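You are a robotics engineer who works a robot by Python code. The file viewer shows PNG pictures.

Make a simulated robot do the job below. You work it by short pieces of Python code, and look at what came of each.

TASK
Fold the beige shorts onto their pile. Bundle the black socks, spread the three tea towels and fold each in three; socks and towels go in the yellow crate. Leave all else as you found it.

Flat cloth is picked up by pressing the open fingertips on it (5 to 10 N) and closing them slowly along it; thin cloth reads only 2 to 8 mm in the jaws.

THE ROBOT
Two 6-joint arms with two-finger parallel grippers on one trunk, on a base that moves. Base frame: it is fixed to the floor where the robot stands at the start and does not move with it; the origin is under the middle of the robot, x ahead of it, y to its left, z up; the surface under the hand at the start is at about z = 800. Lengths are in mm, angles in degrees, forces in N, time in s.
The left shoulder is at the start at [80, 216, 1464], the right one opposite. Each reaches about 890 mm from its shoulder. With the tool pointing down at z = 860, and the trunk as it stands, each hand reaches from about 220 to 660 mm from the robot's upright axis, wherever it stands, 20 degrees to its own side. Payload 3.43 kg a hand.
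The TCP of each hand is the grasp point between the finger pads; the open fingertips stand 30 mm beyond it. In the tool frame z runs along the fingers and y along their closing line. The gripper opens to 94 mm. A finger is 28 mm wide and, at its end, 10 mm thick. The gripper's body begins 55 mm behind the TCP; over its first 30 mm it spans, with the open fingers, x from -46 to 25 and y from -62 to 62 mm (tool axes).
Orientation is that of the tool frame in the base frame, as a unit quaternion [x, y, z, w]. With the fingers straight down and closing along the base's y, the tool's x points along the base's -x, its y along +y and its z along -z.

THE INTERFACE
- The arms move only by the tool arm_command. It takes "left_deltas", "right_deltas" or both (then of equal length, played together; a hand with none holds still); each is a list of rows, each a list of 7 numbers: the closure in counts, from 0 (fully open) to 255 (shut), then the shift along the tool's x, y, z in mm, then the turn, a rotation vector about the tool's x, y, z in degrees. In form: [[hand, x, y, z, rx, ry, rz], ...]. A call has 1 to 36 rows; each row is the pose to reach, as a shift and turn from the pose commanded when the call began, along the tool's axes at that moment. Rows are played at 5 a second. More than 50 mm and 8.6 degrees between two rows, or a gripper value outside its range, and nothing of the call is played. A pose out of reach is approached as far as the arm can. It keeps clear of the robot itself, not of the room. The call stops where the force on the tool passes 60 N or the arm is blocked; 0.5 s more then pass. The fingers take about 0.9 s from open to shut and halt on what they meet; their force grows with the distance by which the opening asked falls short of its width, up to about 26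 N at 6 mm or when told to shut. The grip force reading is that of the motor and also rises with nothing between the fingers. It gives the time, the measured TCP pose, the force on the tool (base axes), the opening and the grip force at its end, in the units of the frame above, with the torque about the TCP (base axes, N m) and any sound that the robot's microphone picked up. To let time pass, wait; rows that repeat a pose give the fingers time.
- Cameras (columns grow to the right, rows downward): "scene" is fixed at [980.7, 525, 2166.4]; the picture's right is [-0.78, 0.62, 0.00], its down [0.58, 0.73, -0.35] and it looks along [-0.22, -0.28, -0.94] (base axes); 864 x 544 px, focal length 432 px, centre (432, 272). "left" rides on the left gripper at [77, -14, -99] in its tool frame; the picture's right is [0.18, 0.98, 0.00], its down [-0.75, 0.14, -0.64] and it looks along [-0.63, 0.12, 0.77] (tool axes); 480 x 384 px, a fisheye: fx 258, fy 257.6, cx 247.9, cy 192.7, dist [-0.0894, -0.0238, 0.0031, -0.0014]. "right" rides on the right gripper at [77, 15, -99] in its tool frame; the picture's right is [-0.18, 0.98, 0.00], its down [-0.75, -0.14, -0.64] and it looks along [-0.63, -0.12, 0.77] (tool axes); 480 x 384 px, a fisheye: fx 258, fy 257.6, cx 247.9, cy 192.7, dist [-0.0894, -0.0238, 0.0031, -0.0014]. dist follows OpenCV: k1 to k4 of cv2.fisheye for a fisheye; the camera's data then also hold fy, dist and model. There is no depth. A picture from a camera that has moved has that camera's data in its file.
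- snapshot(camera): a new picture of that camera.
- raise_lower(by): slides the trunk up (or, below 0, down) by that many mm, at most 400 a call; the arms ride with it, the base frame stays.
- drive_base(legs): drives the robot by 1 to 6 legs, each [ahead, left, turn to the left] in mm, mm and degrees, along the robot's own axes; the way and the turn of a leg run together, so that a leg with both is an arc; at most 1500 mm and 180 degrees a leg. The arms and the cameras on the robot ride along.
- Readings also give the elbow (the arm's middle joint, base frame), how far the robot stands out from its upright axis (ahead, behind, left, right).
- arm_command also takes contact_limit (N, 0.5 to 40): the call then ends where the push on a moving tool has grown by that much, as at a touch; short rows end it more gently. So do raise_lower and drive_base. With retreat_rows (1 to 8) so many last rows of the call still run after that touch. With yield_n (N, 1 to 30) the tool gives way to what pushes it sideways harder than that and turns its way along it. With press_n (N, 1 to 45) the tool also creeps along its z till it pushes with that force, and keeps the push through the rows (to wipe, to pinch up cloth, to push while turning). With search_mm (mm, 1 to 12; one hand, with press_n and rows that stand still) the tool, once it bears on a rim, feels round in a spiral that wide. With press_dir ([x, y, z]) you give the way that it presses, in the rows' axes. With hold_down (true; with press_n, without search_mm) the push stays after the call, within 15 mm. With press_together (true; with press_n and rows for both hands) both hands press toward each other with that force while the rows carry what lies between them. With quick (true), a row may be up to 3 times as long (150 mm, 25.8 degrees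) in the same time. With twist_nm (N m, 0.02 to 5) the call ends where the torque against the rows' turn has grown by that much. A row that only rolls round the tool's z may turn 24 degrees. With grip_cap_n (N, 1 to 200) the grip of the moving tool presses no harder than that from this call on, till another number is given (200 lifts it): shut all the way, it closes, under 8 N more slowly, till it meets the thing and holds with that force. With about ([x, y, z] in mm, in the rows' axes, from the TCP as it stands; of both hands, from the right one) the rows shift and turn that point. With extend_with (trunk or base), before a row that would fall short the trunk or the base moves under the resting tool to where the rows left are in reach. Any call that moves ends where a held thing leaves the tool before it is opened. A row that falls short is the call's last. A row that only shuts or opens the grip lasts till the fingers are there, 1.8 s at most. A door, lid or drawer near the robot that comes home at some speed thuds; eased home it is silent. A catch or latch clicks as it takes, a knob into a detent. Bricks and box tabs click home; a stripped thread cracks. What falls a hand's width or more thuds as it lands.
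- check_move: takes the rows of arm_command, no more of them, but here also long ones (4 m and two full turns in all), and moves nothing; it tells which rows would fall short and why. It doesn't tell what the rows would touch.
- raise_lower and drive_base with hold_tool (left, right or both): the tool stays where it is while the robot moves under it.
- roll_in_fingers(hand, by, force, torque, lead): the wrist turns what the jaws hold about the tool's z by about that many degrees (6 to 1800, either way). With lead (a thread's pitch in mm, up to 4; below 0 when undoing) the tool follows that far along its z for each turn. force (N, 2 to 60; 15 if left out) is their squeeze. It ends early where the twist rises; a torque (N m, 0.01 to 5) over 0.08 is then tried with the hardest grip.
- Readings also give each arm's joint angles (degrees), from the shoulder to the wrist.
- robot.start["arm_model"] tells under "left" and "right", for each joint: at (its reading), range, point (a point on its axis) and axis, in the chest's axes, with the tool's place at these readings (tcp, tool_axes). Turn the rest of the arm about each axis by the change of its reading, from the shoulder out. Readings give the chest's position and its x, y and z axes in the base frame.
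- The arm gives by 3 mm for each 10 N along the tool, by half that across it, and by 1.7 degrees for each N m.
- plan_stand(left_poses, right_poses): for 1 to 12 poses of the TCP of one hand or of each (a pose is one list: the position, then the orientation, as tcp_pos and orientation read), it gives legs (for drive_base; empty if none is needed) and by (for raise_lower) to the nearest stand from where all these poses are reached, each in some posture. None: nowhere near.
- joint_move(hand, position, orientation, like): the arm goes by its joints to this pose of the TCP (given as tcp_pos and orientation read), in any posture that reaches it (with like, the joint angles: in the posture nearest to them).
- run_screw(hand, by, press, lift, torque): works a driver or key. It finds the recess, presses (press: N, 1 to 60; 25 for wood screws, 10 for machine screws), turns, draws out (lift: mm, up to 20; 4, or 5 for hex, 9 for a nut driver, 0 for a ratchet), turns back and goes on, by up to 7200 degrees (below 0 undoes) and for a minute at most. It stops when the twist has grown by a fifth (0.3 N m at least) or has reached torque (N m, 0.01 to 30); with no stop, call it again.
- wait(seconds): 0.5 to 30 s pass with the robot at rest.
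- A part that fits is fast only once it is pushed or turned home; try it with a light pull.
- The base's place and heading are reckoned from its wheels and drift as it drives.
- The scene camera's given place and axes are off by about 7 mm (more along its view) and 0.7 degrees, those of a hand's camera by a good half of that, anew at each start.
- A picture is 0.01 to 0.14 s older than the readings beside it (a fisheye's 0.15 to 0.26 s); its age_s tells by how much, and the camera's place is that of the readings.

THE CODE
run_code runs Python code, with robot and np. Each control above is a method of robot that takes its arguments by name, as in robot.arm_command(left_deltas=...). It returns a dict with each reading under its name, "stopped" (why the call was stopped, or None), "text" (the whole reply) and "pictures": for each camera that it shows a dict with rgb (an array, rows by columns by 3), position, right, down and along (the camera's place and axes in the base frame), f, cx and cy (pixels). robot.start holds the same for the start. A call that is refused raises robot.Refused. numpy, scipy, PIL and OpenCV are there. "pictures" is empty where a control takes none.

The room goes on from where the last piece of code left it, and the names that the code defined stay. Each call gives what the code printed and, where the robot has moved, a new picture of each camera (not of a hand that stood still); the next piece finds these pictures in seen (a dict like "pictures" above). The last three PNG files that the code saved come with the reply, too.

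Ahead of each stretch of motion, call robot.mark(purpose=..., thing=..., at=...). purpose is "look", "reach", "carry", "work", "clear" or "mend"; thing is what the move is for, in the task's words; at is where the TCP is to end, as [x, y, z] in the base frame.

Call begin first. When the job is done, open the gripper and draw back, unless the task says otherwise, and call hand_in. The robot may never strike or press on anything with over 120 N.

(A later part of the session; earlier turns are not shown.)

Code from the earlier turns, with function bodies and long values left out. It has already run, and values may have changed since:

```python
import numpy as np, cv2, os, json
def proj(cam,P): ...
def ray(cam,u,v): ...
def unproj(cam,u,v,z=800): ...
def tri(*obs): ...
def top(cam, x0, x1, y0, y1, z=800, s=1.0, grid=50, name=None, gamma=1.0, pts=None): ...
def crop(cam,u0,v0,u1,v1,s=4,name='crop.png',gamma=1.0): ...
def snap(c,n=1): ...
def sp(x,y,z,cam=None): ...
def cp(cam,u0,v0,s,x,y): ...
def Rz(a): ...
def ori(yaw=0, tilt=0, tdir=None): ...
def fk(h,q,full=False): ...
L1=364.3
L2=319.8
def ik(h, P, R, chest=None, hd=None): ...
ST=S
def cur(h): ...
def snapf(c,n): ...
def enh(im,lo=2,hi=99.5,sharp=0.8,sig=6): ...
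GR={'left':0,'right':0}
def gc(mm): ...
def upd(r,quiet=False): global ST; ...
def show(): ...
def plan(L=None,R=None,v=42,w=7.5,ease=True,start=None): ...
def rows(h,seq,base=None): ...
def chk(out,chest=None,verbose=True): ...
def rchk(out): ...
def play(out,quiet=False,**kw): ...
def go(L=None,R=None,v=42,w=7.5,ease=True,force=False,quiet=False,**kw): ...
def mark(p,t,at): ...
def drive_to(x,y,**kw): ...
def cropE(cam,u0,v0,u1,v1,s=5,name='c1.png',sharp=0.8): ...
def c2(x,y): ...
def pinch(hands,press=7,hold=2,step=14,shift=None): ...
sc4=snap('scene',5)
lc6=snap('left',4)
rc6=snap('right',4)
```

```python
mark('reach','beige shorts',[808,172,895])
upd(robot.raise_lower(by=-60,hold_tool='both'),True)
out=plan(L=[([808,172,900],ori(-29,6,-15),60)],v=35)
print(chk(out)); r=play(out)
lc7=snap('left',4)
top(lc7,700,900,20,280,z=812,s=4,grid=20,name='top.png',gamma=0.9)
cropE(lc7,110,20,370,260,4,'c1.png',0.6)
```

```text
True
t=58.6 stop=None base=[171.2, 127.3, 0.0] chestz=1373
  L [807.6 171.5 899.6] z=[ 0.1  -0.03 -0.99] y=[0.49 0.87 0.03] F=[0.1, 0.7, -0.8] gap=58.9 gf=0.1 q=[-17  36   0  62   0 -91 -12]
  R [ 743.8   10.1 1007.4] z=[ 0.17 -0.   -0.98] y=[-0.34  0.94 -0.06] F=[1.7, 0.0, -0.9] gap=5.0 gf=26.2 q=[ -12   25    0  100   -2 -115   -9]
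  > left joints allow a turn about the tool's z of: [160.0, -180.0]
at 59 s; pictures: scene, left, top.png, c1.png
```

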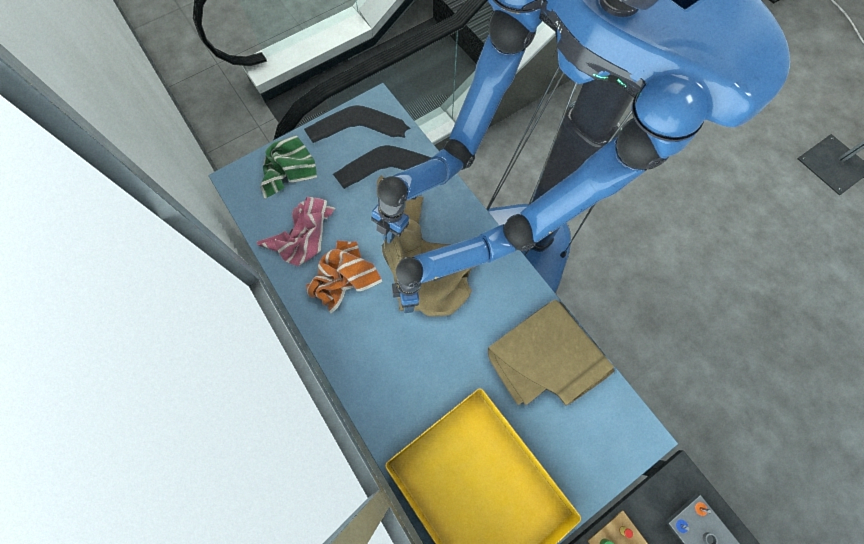

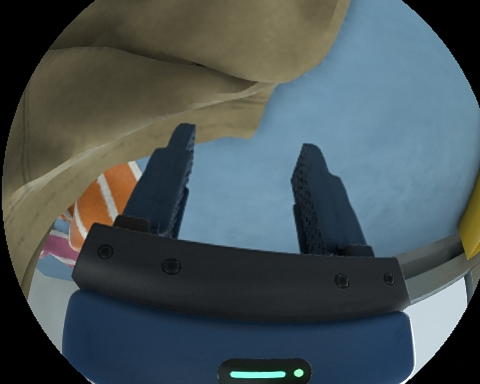

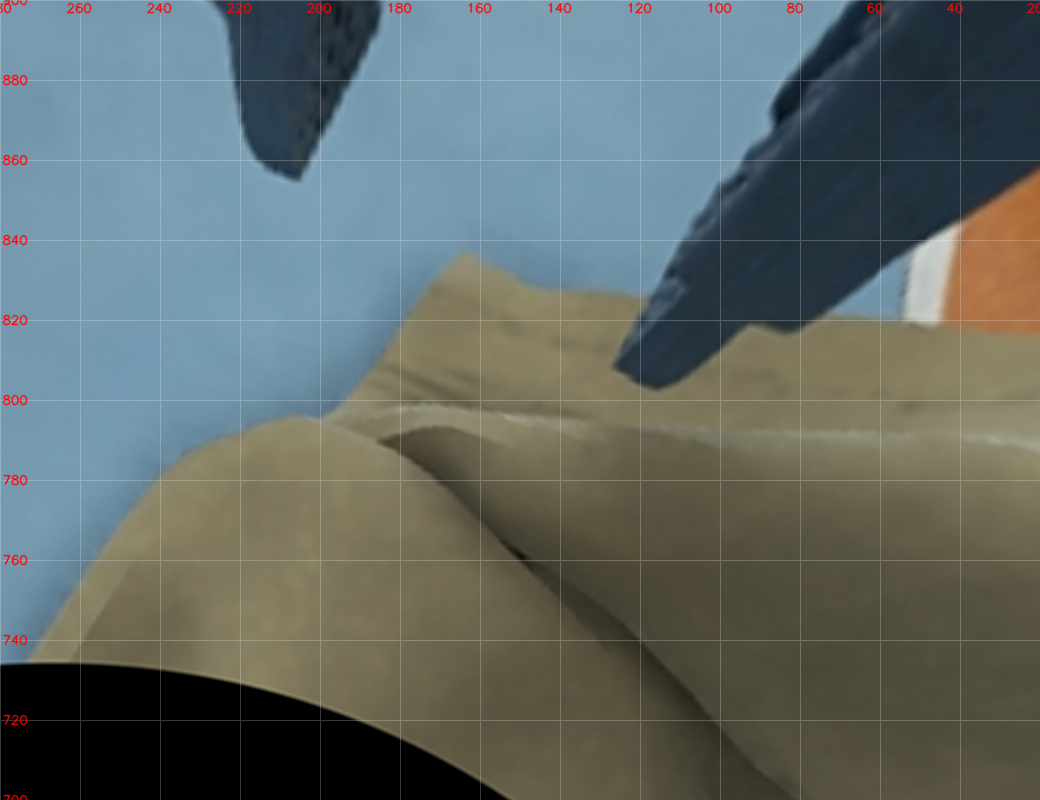

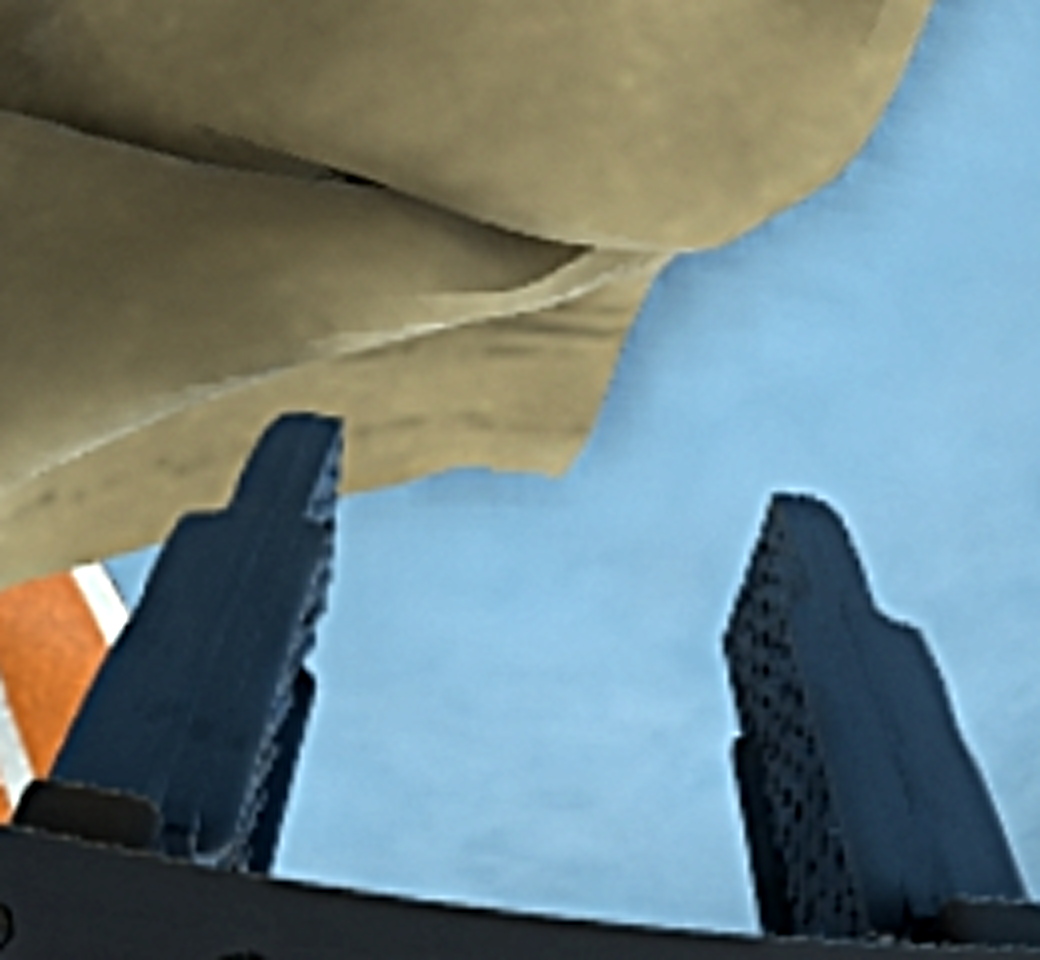

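```python
mark('reach','beige shorts',[806,146,836])
out=plan(L=[([808,150,870],ori(-24,4,-20),None),([807,147,838],ori(-22,3,-20),None)],R=[([746,15,990],None,None),([748,20,970],None,None)],v=22)
print(chk(out)); r=play(out)
cropE(snap('left',3),110,20,370,260,4,'c1.png',0.6)
r=pinch(['left'],7)
cropE(snap('left',3),110,20,370,260,4,'c2.png',0.6)
```

```text
ik right 0 [ 744.   11. 1004.] {'q1': -12, 'q2': 24, 'q4': 99, 'roll': 3, 'pitch': -114, 'spin': 9, 'D': 497, 'ok': False}
False
t=60.1 stop=None base=[171.2, 127.3, 0.0] chestz=1373
  L [806.6 147.1 838.5] z=[ 0.06 -0.02 -1.  ] y=[0.38 0.93 0.01] F=[0.0, -0.1, 0.1] gap=58.9 gf=0.1 q=[-19  42   0  40   0 -78  -2]
  R [747.8  20.  969.5] z=[ 0.17 -0.   -0.98] y=[-0.34  0.94 -0.06] F=[1.3, 0.1, 0.1] gap=5.0 gf=25.4 q=[ -13   23    0   95   -3 -108   -8]
  > left joints allow a turn about the tool's z of: [170.0, -170.0] | right joints allow a turn about the tool's z of: [180.0, -160.0]
t=62.6 stop=None base=[171.3, 127.3, 0.0] chestz=1373
  L [807.5 145.4 834.4] z=[ 0.06 -0.03 -1.  ] y=[ 0.38  0.93 -0.  ] F=[-0.8, -4.1, 7.3] gap=8.2 gf=19.6 q=[-19  42   0  38   0 -76  -2]
  R [747.8  20.6 968.6] z=[ 0.18  0.   -0.98] y=[-0.34  0.94 -0.06] F=[2.8, 2.4, -2.8] gap=5.0 gf=26.0 q=[ -13   23    0   95   -2 -108   -8]
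  > left joints allow a turn about the tool's z of: [170.0, -170.0]
at 63 s; pictures: scene, right, left, c1.png, c2.png
```

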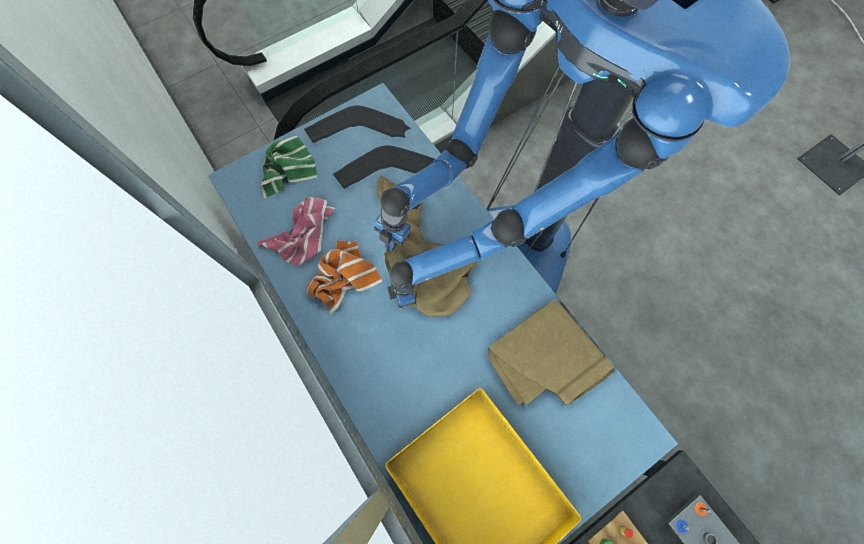

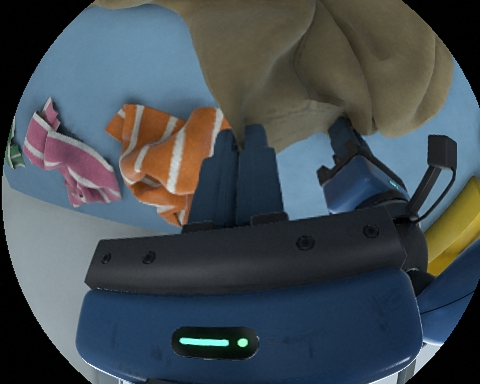

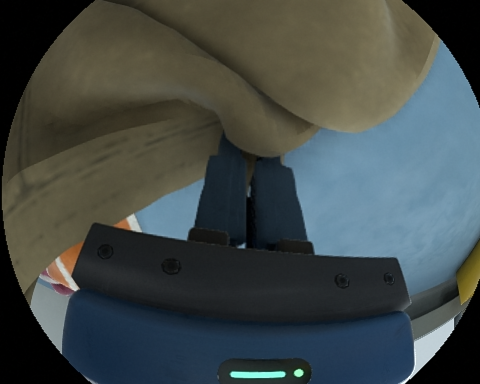

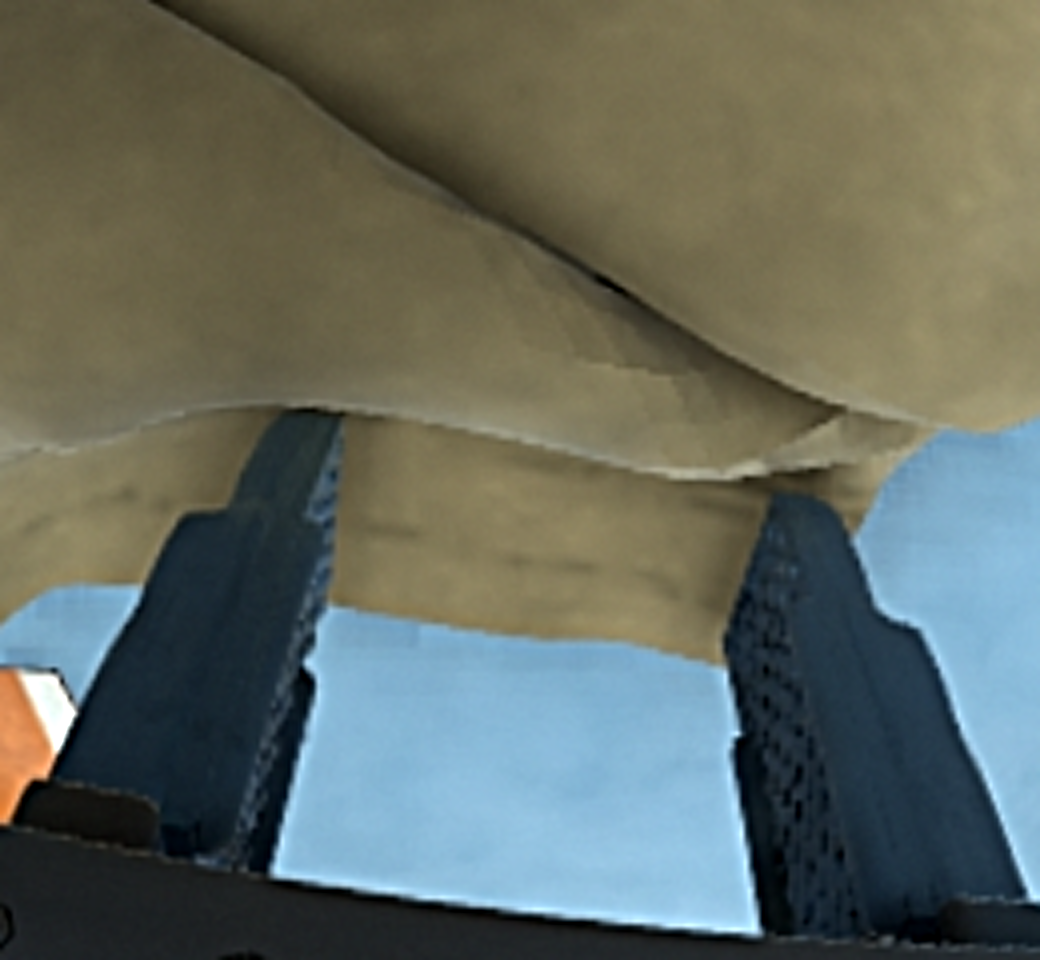

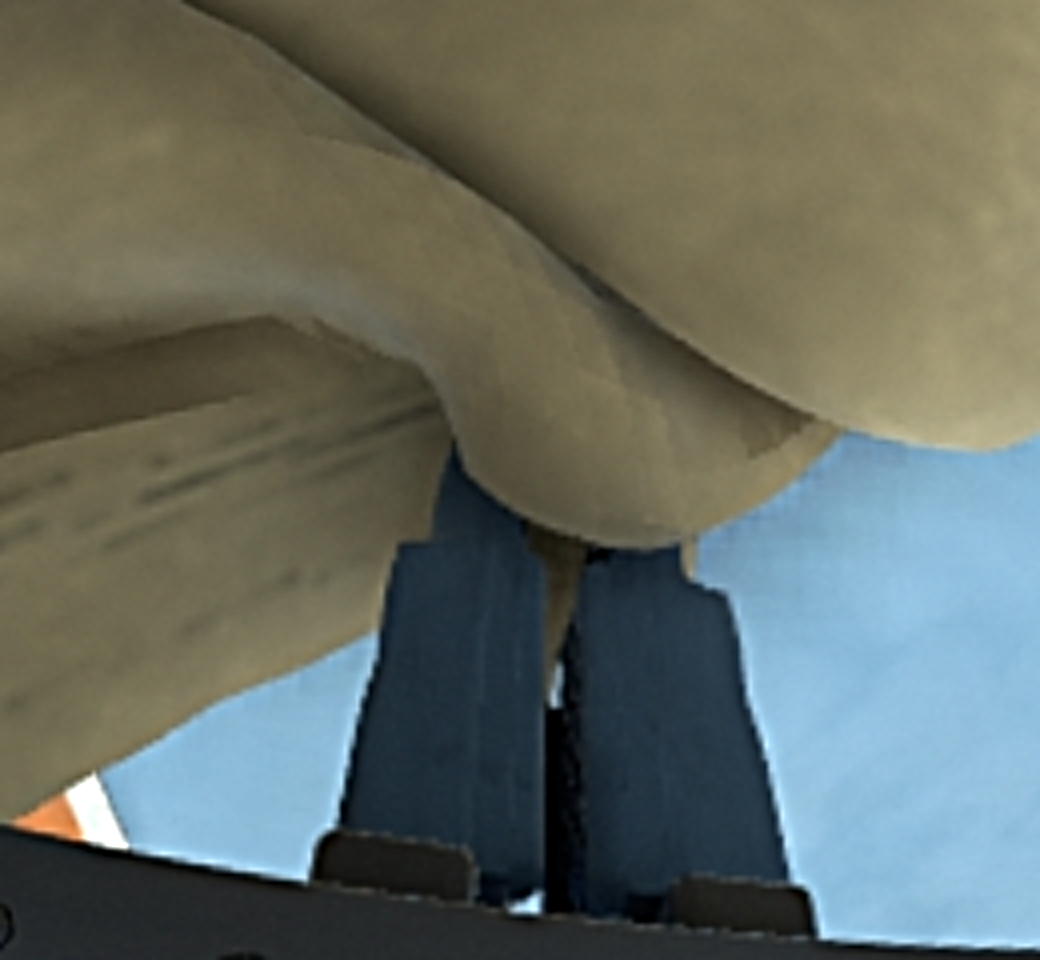

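```python
mark('work','beige shorts',[810,225,1340])
out=plan(L=[([805,170,905],ori(-14,8,-8),None),([800,220,1000],ori(0,18),None)],R=[([765,18,980],ori(10,13,0),None),([795,28,1000],ori(0,18),None)],v=35)
print(chk(out)); r=play(out)
upd(robot.raise_lower(by=130),True)
out=plan(L=[([810,225,1340],ori(0,52),None)],R=[([810,33,1340],ori(0,52),None)],v=38)
print(chk(out)); r=play(out)
```

```text
True
t=64.5 stop=None base=[171.2, 127.3, 0.0] chestz=1373
  L [799.5 220.7 997.5] z=[ 0.31  0.01 -0.95] y=[-0.    1.    0.01] F=[0.9, -2.3, -0.3] gap=7.9 gf=18.8 q=[ -14   28    0   91   -5 -102   13]
  R [ 795.2   27.4 1000.7] z=[ 0.31 -0.   -0.95] y=[ 0.  1. -0.] F=[0.7, 0.9, 0.1] gap=5.0 gf=26.2 q=[ -14   28    0   92   -4 -102   12]
  > left joints allow a turn about the tool's z of: [180.0, -160.0] | right joints allow a turn about the tool's z of: [160.0, -180.0]
True
t=69.5 stop=None base=[171.2, 127.3, 0.0] chestz=1503
  L [ 810.1  225.2 1341.2] z=[ 0.79 -0.   -0.62] y=[0. 1. 0.] F=[2.1, -1.5, -4.1] gap=7.8 gf=17.7 q=[-17  31   0 118 -13 -98   8]
  R [ 809.6   33.3 1341.1] z=[ 0.79  0.   -0.62] y=[-0.  1.  0.] F=[1.7, 1.6, -1.2] gap=5.0 gf=25.6 q=[-17  32   0 118 -13 -98   9]
  > left joints allow a turn about the tool's z of: [180.0, -160.0] | right joints allow a turn about the tool's z of: [160.0, -180.0]
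at 70 s; pictures: scene, right, left
```

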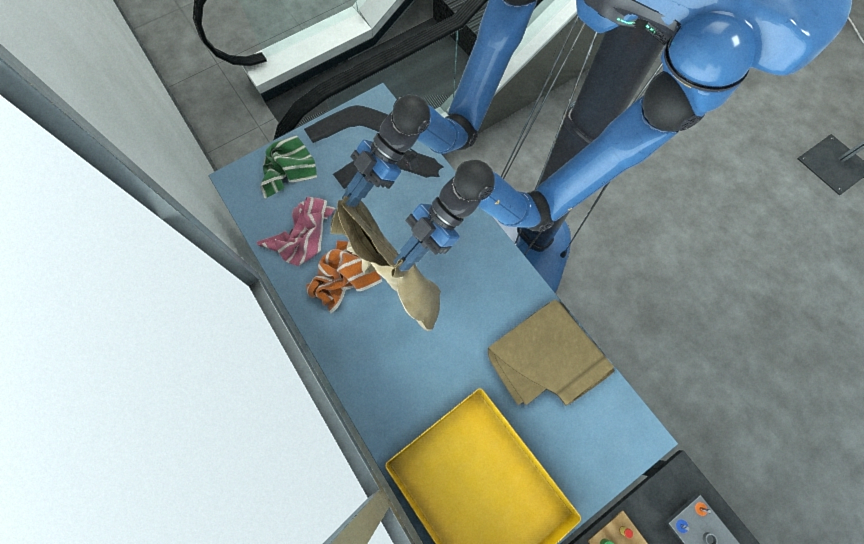

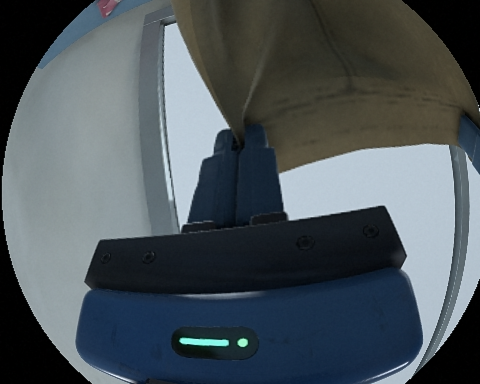

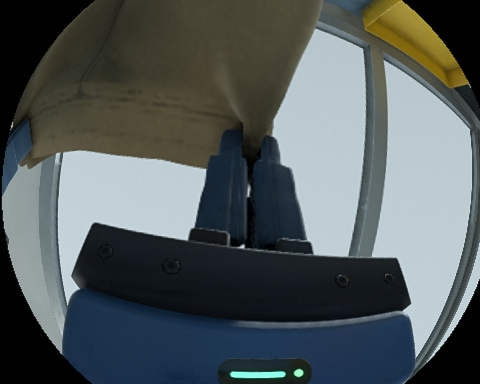

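```python
sc5=snap('scene',6); lc8=snap('left',4); rc8=snap('right',4)
cropE(sc5,310,160,470,345,6,'c1.png',0.6)
cropE(lc8,0,0,350,220,3,'c2.png',0.6); cropE(rc8,130,0,480,220,3,'c3.png',0.6)
```

```text
at 74 s; pictures: c1.png, c2.png, c3.png
```

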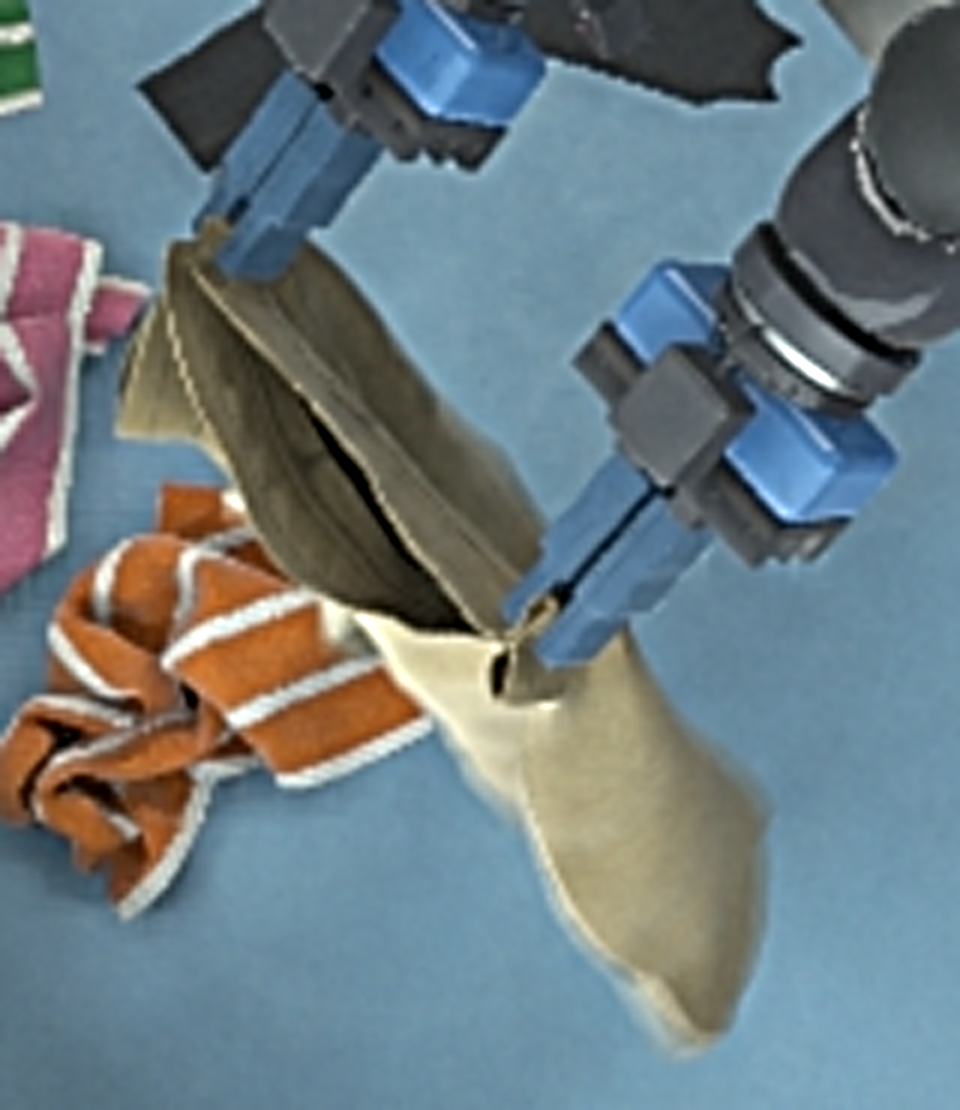

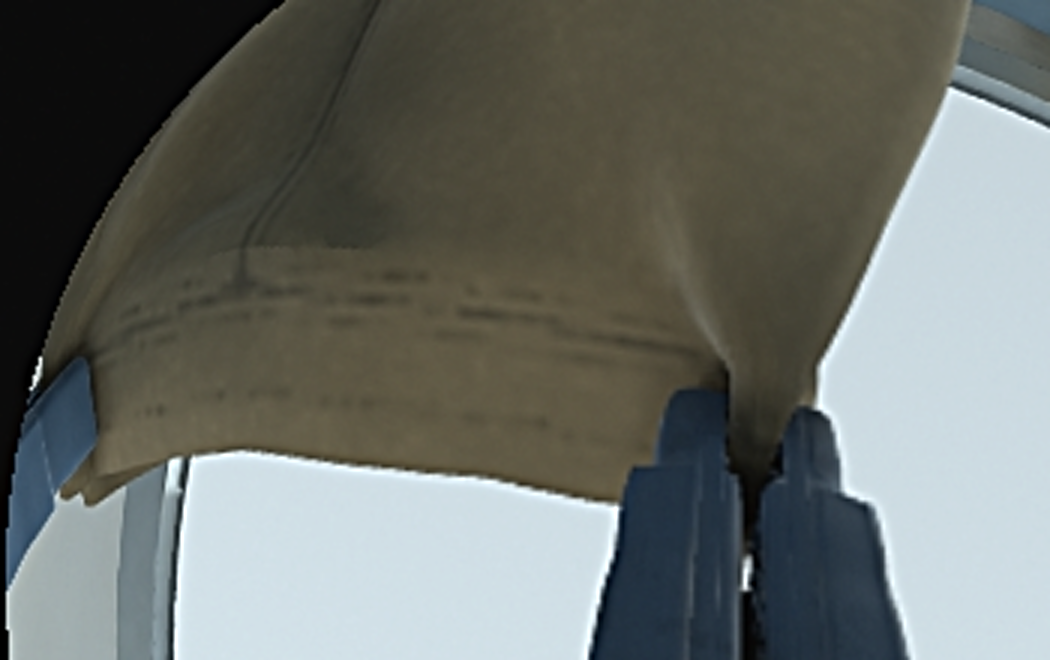

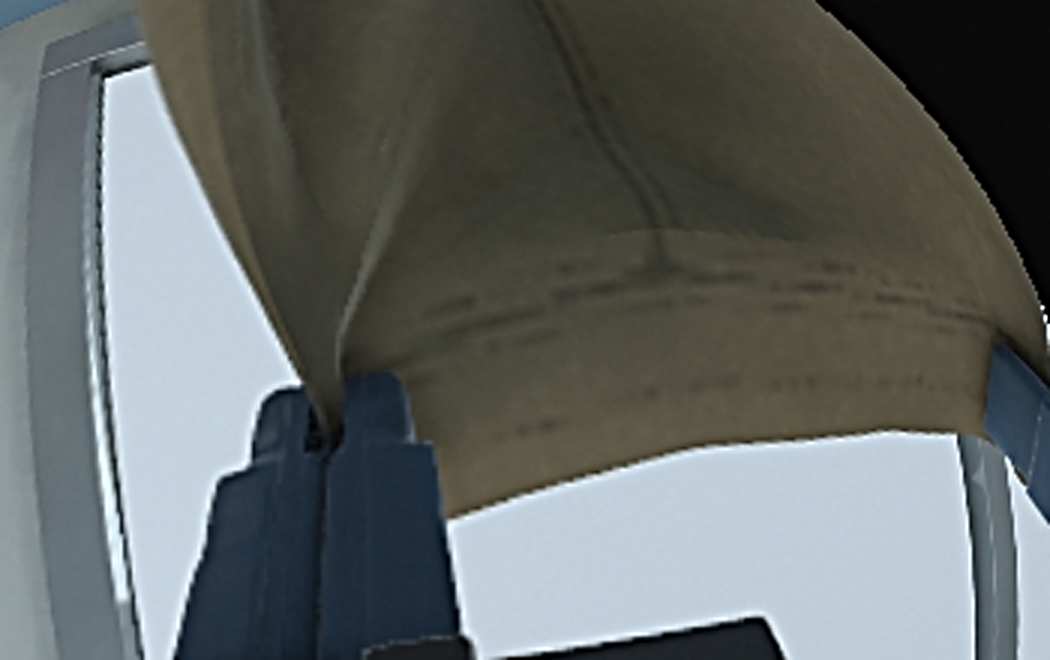

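```python
for n,a in dict(Lhem=(690,1055),Lbulge=(765,810),Rhem=(120,435),wL=(497,690),wR=(172,245),wfar=(270,560)).items():
    print(n,[unproj(*cp(sc5,310,160,6,*a),z).round().tolist() for z in (850,900,950,1000,1320)])
print(tri(cp(lc8,0,0,3,240,290),cp(rc8,130,0,3,660,270)))
for h in('left','right'):
    P,Q=cur(h); print(h,P+30*Q[:,2],proj(sc5,P+30*Q[:,2]))
print(robot.wait(seconds=0.5)['text'][:400])
```

```text
Lhem [[820.0, 287.0, 850.0], [827.0, 296.0, 900.0], [833.0, 305.0, 950.0], [839.0, 314.0, 1000.0], [878.0, 372.0, 1320.0]]
Lbulge [[708.0, 208.0, 850.0], [718.0, 220.0, 900.0], [728.0, 232.0, 950.0], [739.0, 244.0, 1000.0], [805.0, 321.0, 1320.0]]
Rhem [[853.0, -190.0, 850.0], [858.0, -163.0, 900.0], [863.0, -135.0, 950.0], [868.0, -108.0, 1000.0], [899.0, 65.0, 1320.0]]
wL [[779.0, 65.0, 850.0], [786.0, 82.0, 900.0], [794.0, 100.0, 950.0], [802.0, 117.0, 1000.0], [851.0, 229.0, 1320.0]]
wR [[762.0, -272.0, 850.0], [770.0, -242.0, 900.0], [779.0, -212.0, 950.0], [787.0, -182.0, 1000.0], [840.0, 12.0, 1320.0]]
wfar [[831.0, -75.0, 850.0], [837.0, -52.0, 900.0], [842.0, -29.0, 950.0], [848.0, -6.0, 1000.0], [884.0, 139.0, 1320.0]]
(array([ 827.23859528,  101.82178343, 1293.27679922]), [np.float64(1.332446776549042), np.float64(1.3324467765492463)])
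left [ 833.72463327  225.17372121 1322.71011053] [397.75428147 268.04472967]
right [ 833.22463327   33.35393752 1322.61017053] [345.89479654 204.68427391]
clock: 77.6
left_tcp_pos: [809.8, 225.0, 1341.1]
left_orientation: [0.0, 0.899, 0.0, 0.438]
left_force: [2.2, -1.9, -4.0]
left_mean force: [2.21, -2.08, -4.1]
left_torque: [0.1, -0.16, 0.12]
left_finger_gap: 7.8
left_grasp_force: 18.4
left_joint angles: [-16.6, 31.4, 0.0, 118.0, -13.3, -98.4, 8.5]
left_elbow: [462.0, 281.0, 1213.0]
right_tcp_pos: [809.5, 33.2, 1341.1]
right_orientation: [0.0, 0.89
at 78 s; pictures: scene
```

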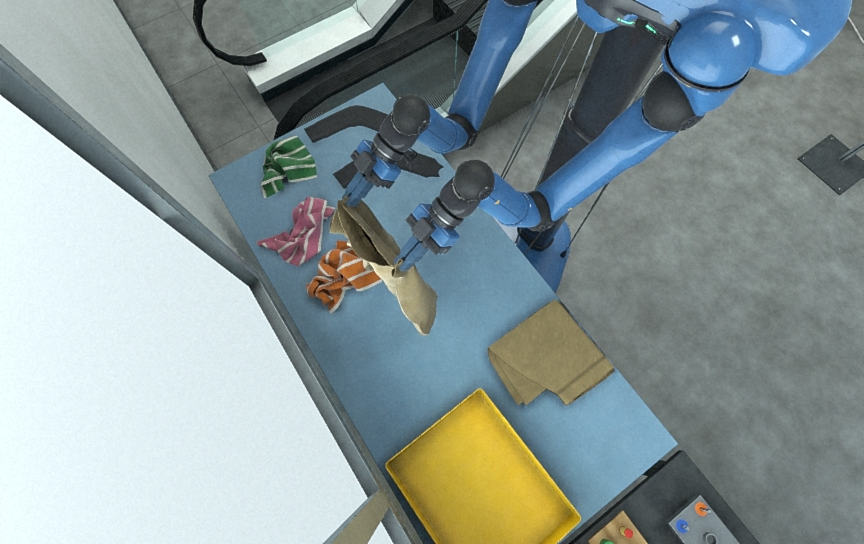

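```python
def two(wps,sep,yaw=0):
    L=[];R=[]
    for x,y,z,t in wps:
        d=Rz(yaw)@np.array([0,sep/2,0]); c=np.array([x,y,z],float)
        L.append((c+d,ori(yaw,t),None)); R.append((c-d,ori(yaw,t),None))
    return dict(L=L,R=R)
wps=[(805,192,1240,42),(690,192,1115,34),(560,192,985,24),(450,192,885,15)]
out=plan(**two(wps,195),v=32)
print(chk(out)); rchk(out)
```

```text
True
check(21 rows): every row is in reach
at 78 s; pictures: scene
```

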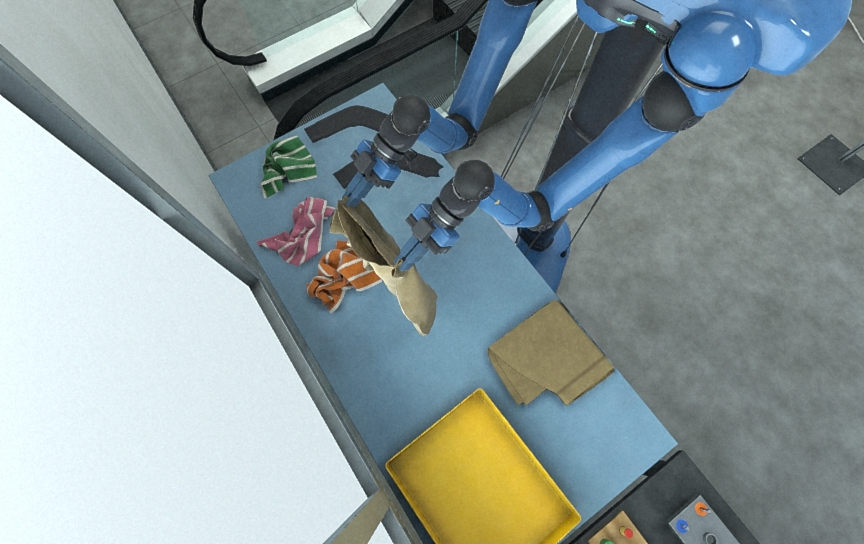

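```python
mark('work','beige shorts',[450,290,890])
wps=[(835,190,1300,50),(720,192,1160,38),(575,192,1005,25),(455,192,895,14)]
out=plan(**two(wps,195),v=32)
print(chk(out)); r=play(out)
sc6=snap('scene',4)
top(sc6,330,950,-300,560,z=812,s=1.5,grid=50,name='top2.png',gamma=0.9)
```

```text
True
t=82.5 stop=None base=[171.3, 127.3, 0.0] chestz=1503
  L [453.3 287.5 895.6] z=[ 0.24 -0.   -0.97] y=[-0.  1. -0.] F=[-0.8, -0.7, 1.1] gap=7.9 gf=18.7 q=[-20 -30   0 113  -5 -70  22]
  R [454.1  93.3 894.7] z=[ 0.25 -0.   -0.97] y=[ 0.  1. -0.] F=[1.0, 1.6, 1.2] gap=5.0 gf=26.3 q=[-50 -18   0 105 -11 -78  51]
  > left joints allow a turn about the tool's z of: [190.0, -150.0] | right joints allow a turn about the tool's z of: [120.0, -220.0]
at 83 s; pictures: scene, right, left, top2.png
```

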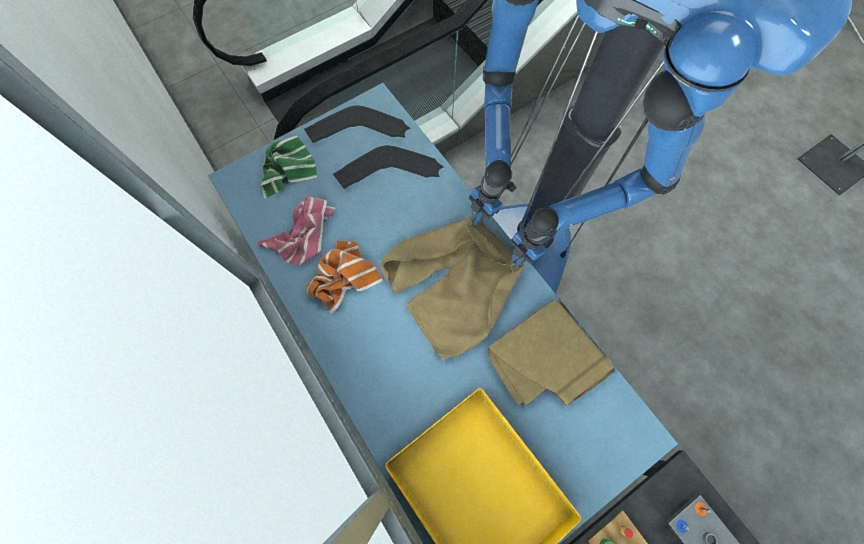

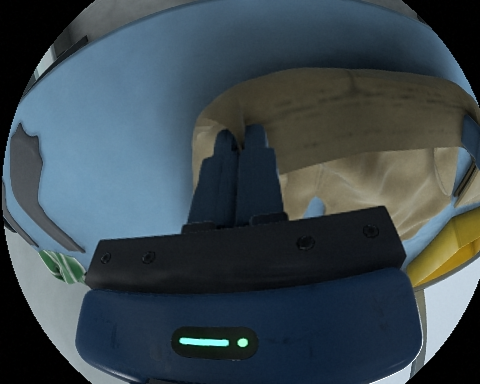

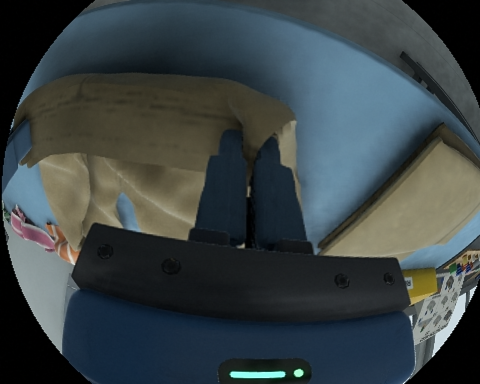

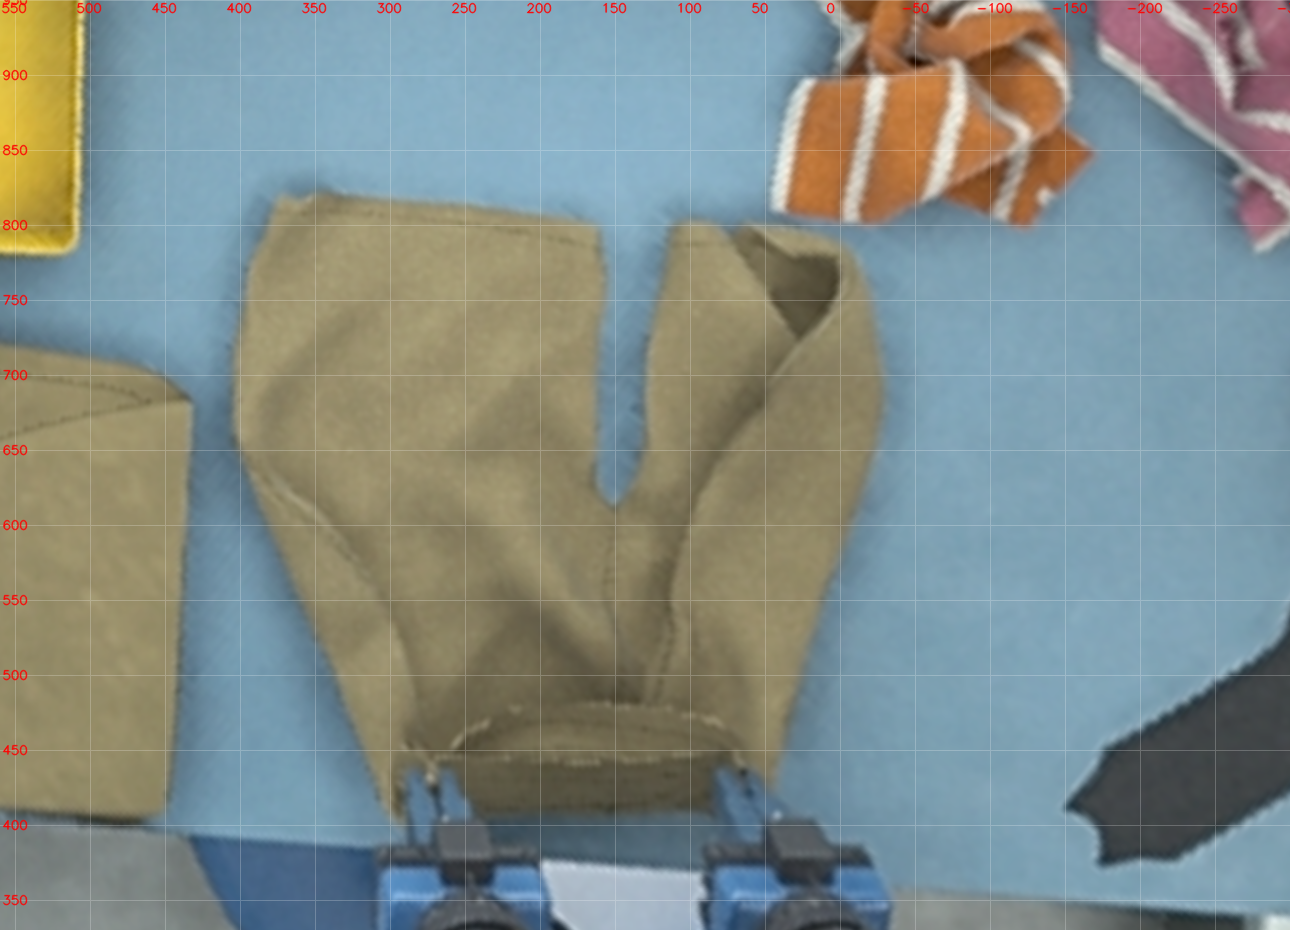

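```python
mark('clear','beige shorts',[435,288,862])
go(**two([(432,191,862,14)],195),v=20,quiet=True)
go(L=[(None,None,45)],R=[(None,None,45)],ease=False,quiet=True)
out=plan(L=[([420,290,905],ori(0,12),55),([440,340,990],ori(0,5),60)],R=[([420,92,905],ori(0,12),55),([470,-10,990],ori(0,5),60)],v=35)
print(chk(out)); r=play(out)
sc6=snap('scene',4); lc9=snap('left',3); rc9=snap('right',3)
top(sc6,300,900,-150,500,z=812,s=1.8,grid=50,name='top2.png',gamma=0.9)
cropE(rc9,130,20,480,260,3,'c2.png',0.6); cropE(lc9,20,20,370,260,3,'c1.png',0.6)
```

```text
True
t=88.4 stop=None base=[171.2, 127.3, 0.0] chestz=1503
  L [440.3 339.1 989.2] z=[ 0.09  0.   -1.  ] y=[0. 1. 0.] F=[-0.2, 1.5, 0.2] gap=58.9 gf=0.2 q=[ -2 -30   0 131   0 -96   2]
  R [471.5  -9.4 989.2] z=[ 0.09  0.01 -1.  ] y=[-0.    1.    0.01] F=[-0.5, -0.3, 1.1] gap=59.4 gf=0.1 q=[-21 -22   0 126  -2 -99  20]
  > left joints allow a turn about the tool's z of: [170.0, -170.0] | right joints allow a turn about the tool's z of: [150.0, -190.0]
at 88 s; pictures: scene, right, left, top2.png, c2.png, c1.png
```

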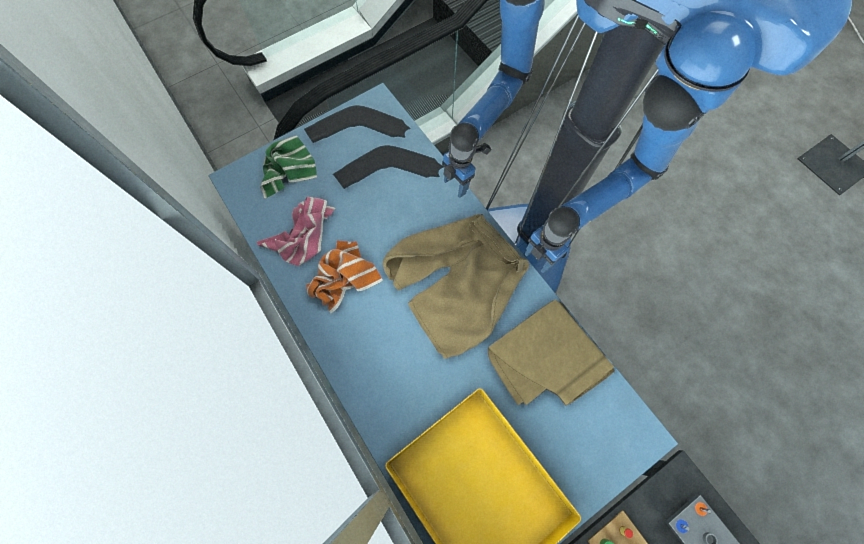

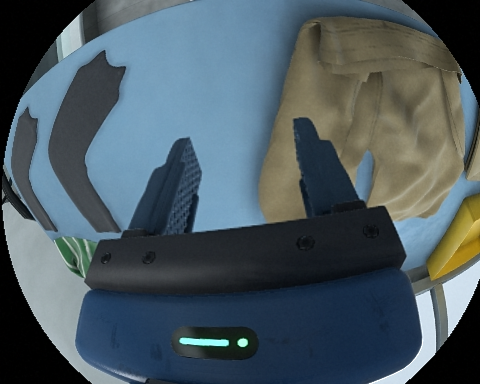

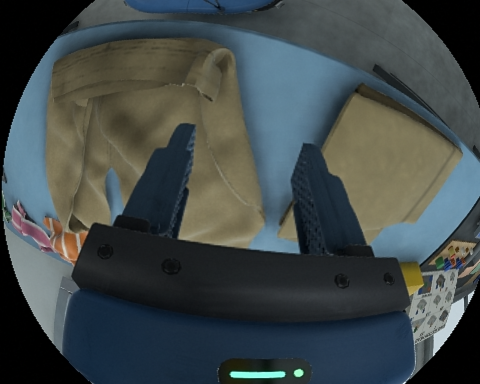

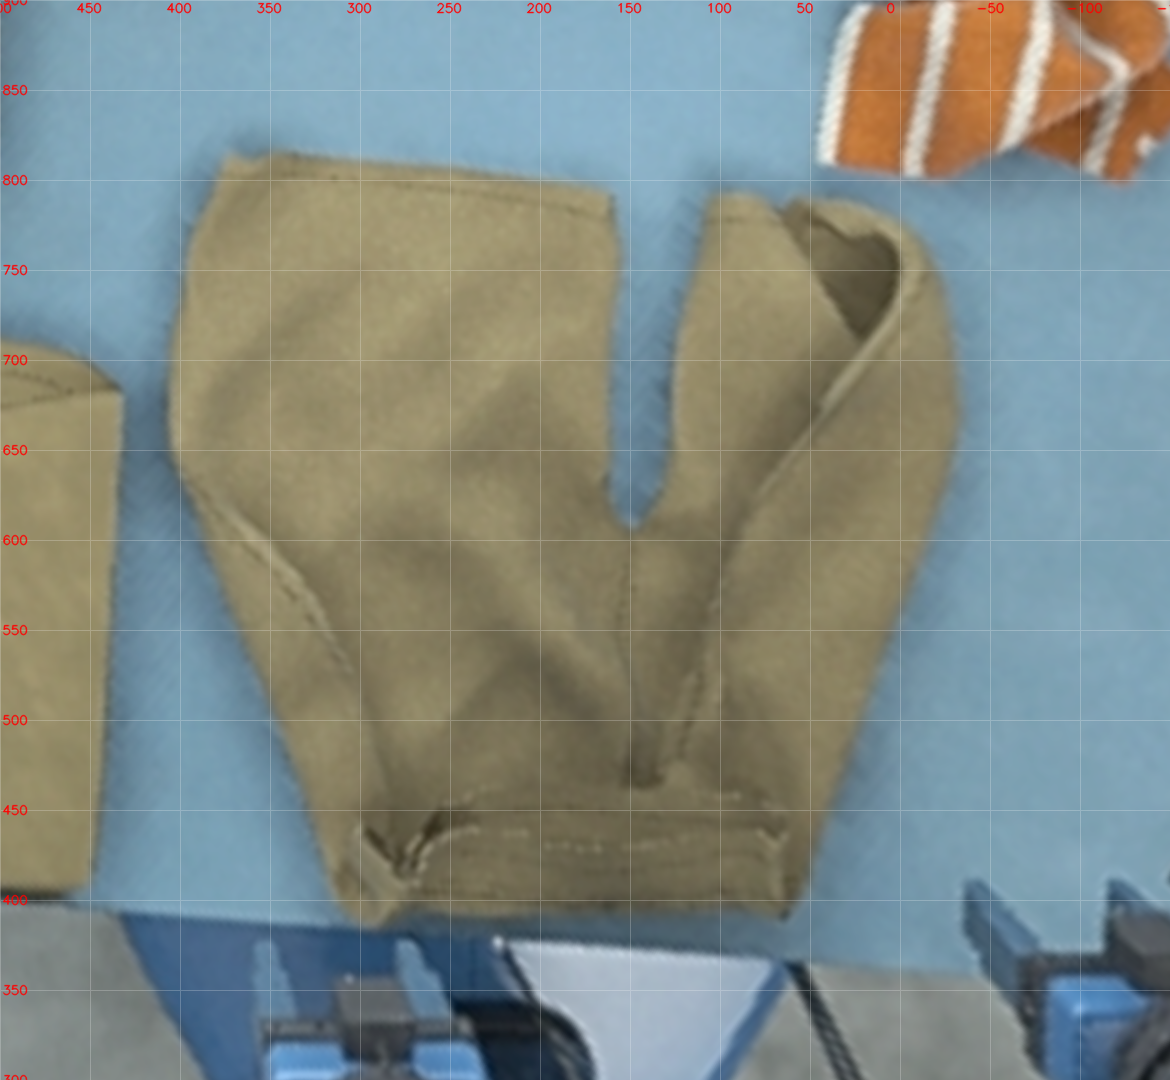

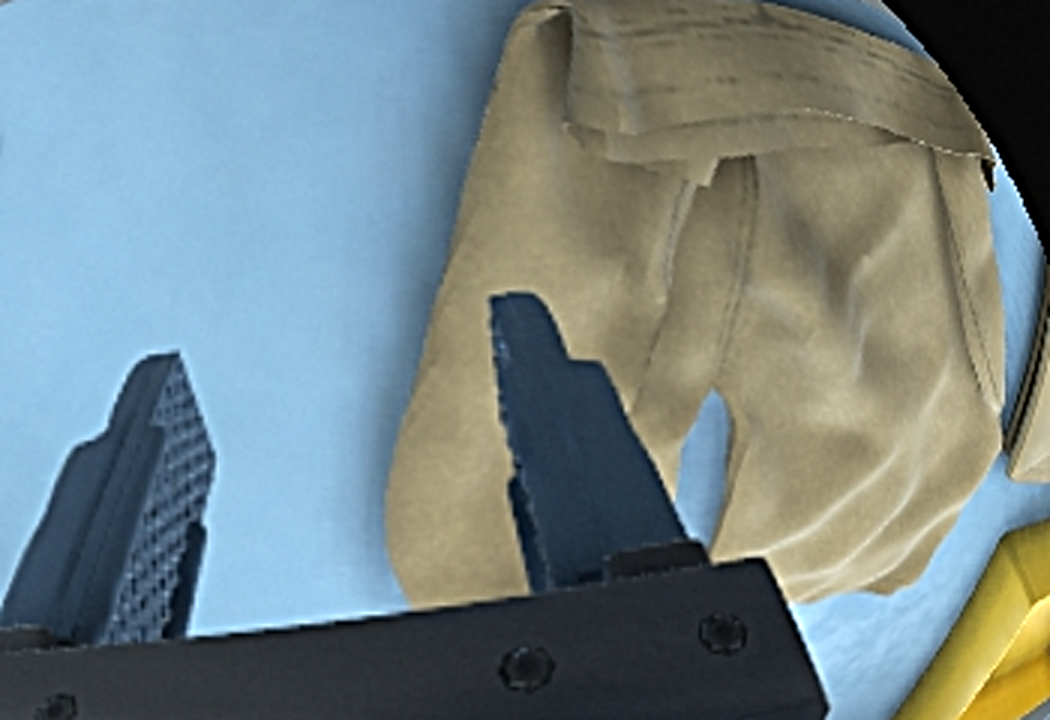

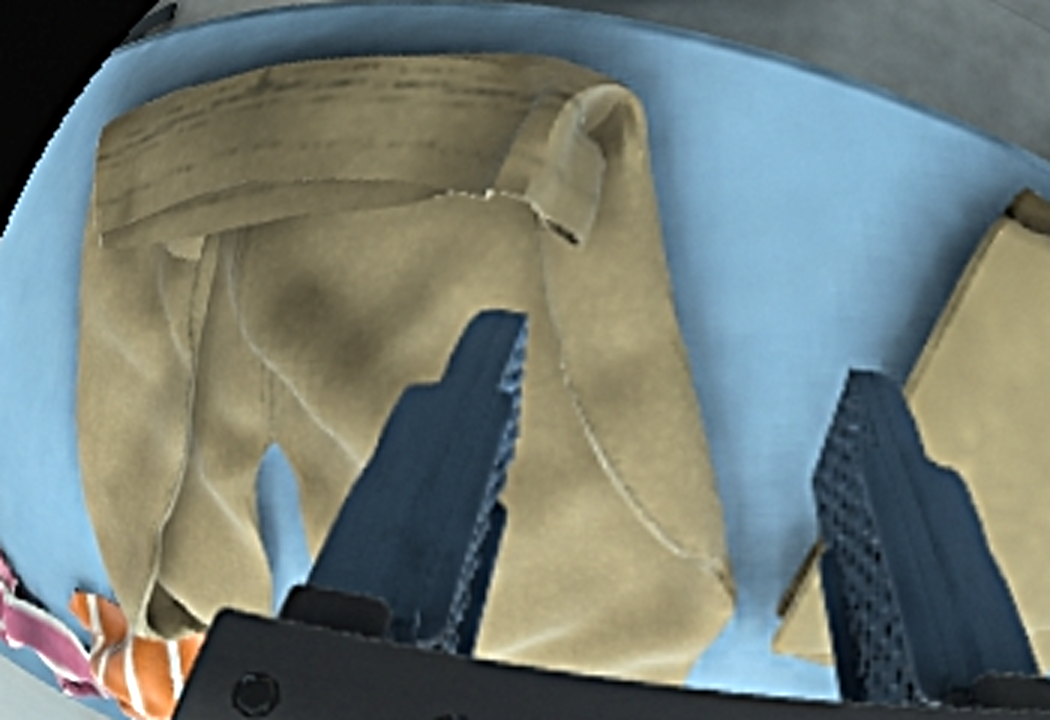

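```python
def skel(h,P,R,chest=None):
    if chest is None: chest=np.array(ST['chest position'])
    sg=1 if h=='left' else -1
    sh=chest+np.array([79.6,215.7*sg,0]); P=np.array(P,float); w=P-205*R[:,2]; d=w-sh
    r=np.hypot(d[0],d[1]); D=np.linalg.norm(d); e=np.arccos(np.clip((D*D-L1*L1-L2*L2)/(2*L1*L2),-1,1))
    a=np.arctan2(r,-d[2])-np.arctan2(L2*np.sin(e),L1+L2*np.cos(e))
    el=sh+L1*np.array([np.sin(a)*d[0]/r,np.sin(a)*d[1]/r,-np.cos(a)])
    T=lambda *v:P+R@np.array(v,float)
    return [(sh,el,58,'upper'),(el,w,50,'fore'),(w,T(0,0,-110),45,'wrist'),(T(-10,-35,-75),T(-10,35,-75),36,'body'),(T(0,0,-55),T(0,0,18),18,'fing'),(T(30,0,-110),T(80,-14*sg,-102),20,'cam')]
def segd(a,b,c,d):
    t=np.linspace(0,1,15)[:,None]; A=a+t*(b-a); B=c+t*(d-c)
    return np.linalg.norm(A[:,None]-B[None],axis=2).min()
def clear(PL,QL,PR,QR,chest=None):
    return min((round(segd(a,b,c,d)-r1-r2),n1,n2) for a,b,r1,n1 in skel('left',PL,QL,chest) for c,d,r2,n2 in skel('right',PR,QR,chest))
def clr(out,chest=None):
    N=len(next(iter(out.values())))
    s={h:out.get(h) or [(*cur(h),0)]*N for h in('left','right')}
    return min((clear(a[0],a[1],b[0],b[1],chest),i) for i,(a,b) in enumerate(zip(s['left'],s['right'])))
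for by,bz in ((127,1390),(180,1370),(230,1340)):
    ch=np.array([171,by,bz*1.0])
    for PL,tl,PR in (([782,139,832],0,[485,160,838]),([845,139,845],18,[420,160,836])):
        print(by,bz,ik('left',PL,ori(0,tl),ch),ik('right',PR,ori(0),ch),clear(PL,ori(0,tl),PR,ori(0),ch))
top(lc9,340,640,20,360,z=822,s=3,grid=20,name='top.png',gamma=0.8)
top(rc9,340,640,20,360,z=822,s=3,grid=20,name='top2.png',gamma=0.8)
```

```text
127 1390 {'q1': -21, 'q2': 41, 'q4': 36, 'roll': 0, 'pitch': -77, 'spin': 21, 'D': 670, 'ok': True} {'q1': -47, 'q2': -2, 'q4': 102, 'roll': 0, 'pitch': -100, 'spin': -47, 'D': 487, 'ok': True} (24, 'fore', 'fore')
127 1390 {'q1': -21, 'q2': 41, 'q4': 38, 'roll': -7, 'pitch': -62, 'spin': 23, 'D': 668, 'ok': True} {'q1': -56, 'q2': -9, 'q4': 108, 'roll': 0, 'pitch': -99, 'spin': -56, 'D': 461, 'ok': True} (46, 'upper', 'fore')
180 1370 {'q1': -26, 'q2': 47, 'q4': 28, 'roll': 0, 'pitch': -76, 'spin': 26, 'D': 678, 'ok': True} {'q1': -40, 'q2': -8, 'q4': 111, 'roll': 0, 'pitch': -103, 'spin': -40, 'D': 447, 'ok': True} (45, 'fore', 'fore')
180 1370 {'q1': -26, 'q2': 47, 'q4': 30, 'roll': -9, 'pitch': -61, 'spin': 29, 'D': 676, 'ok': True} {'q1': -49, 'q2': -15, 'q4': 117, 'roll': 0, 'pitch': -102, 'spin': -49, 'D': 419, 'ok': True} (70, 'upper', 'fore')
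230 1340 {'q1': -30, 'q2': 58, 'q4': 12, 'roll': 0, 'pitch': -70, 'spin': 30, 'D': 684, 'ok': False} {'q1': -32, 'q2': -12, 'q4': 120, 'roll': 0, 'pitch': -108, 'spin': -32, 'D': 405, 'ok': True} (73, 'fore', 'fore')
230 1340 {'q1': -30, 'q2': 55, 'q4': 20, 'roll': -10, 'pitch': -59, 'spin': 34, 'D': 683, 'ok': False} {'q1': -41, 'q2': -20, 'q4': 127, 'roll': 0, 'pitch': -106, 'spin': -41, 'D': 373, 'ok': True} (96, 'upper', 'fore')
at 88 s; pictures: top.png, top2.png
```

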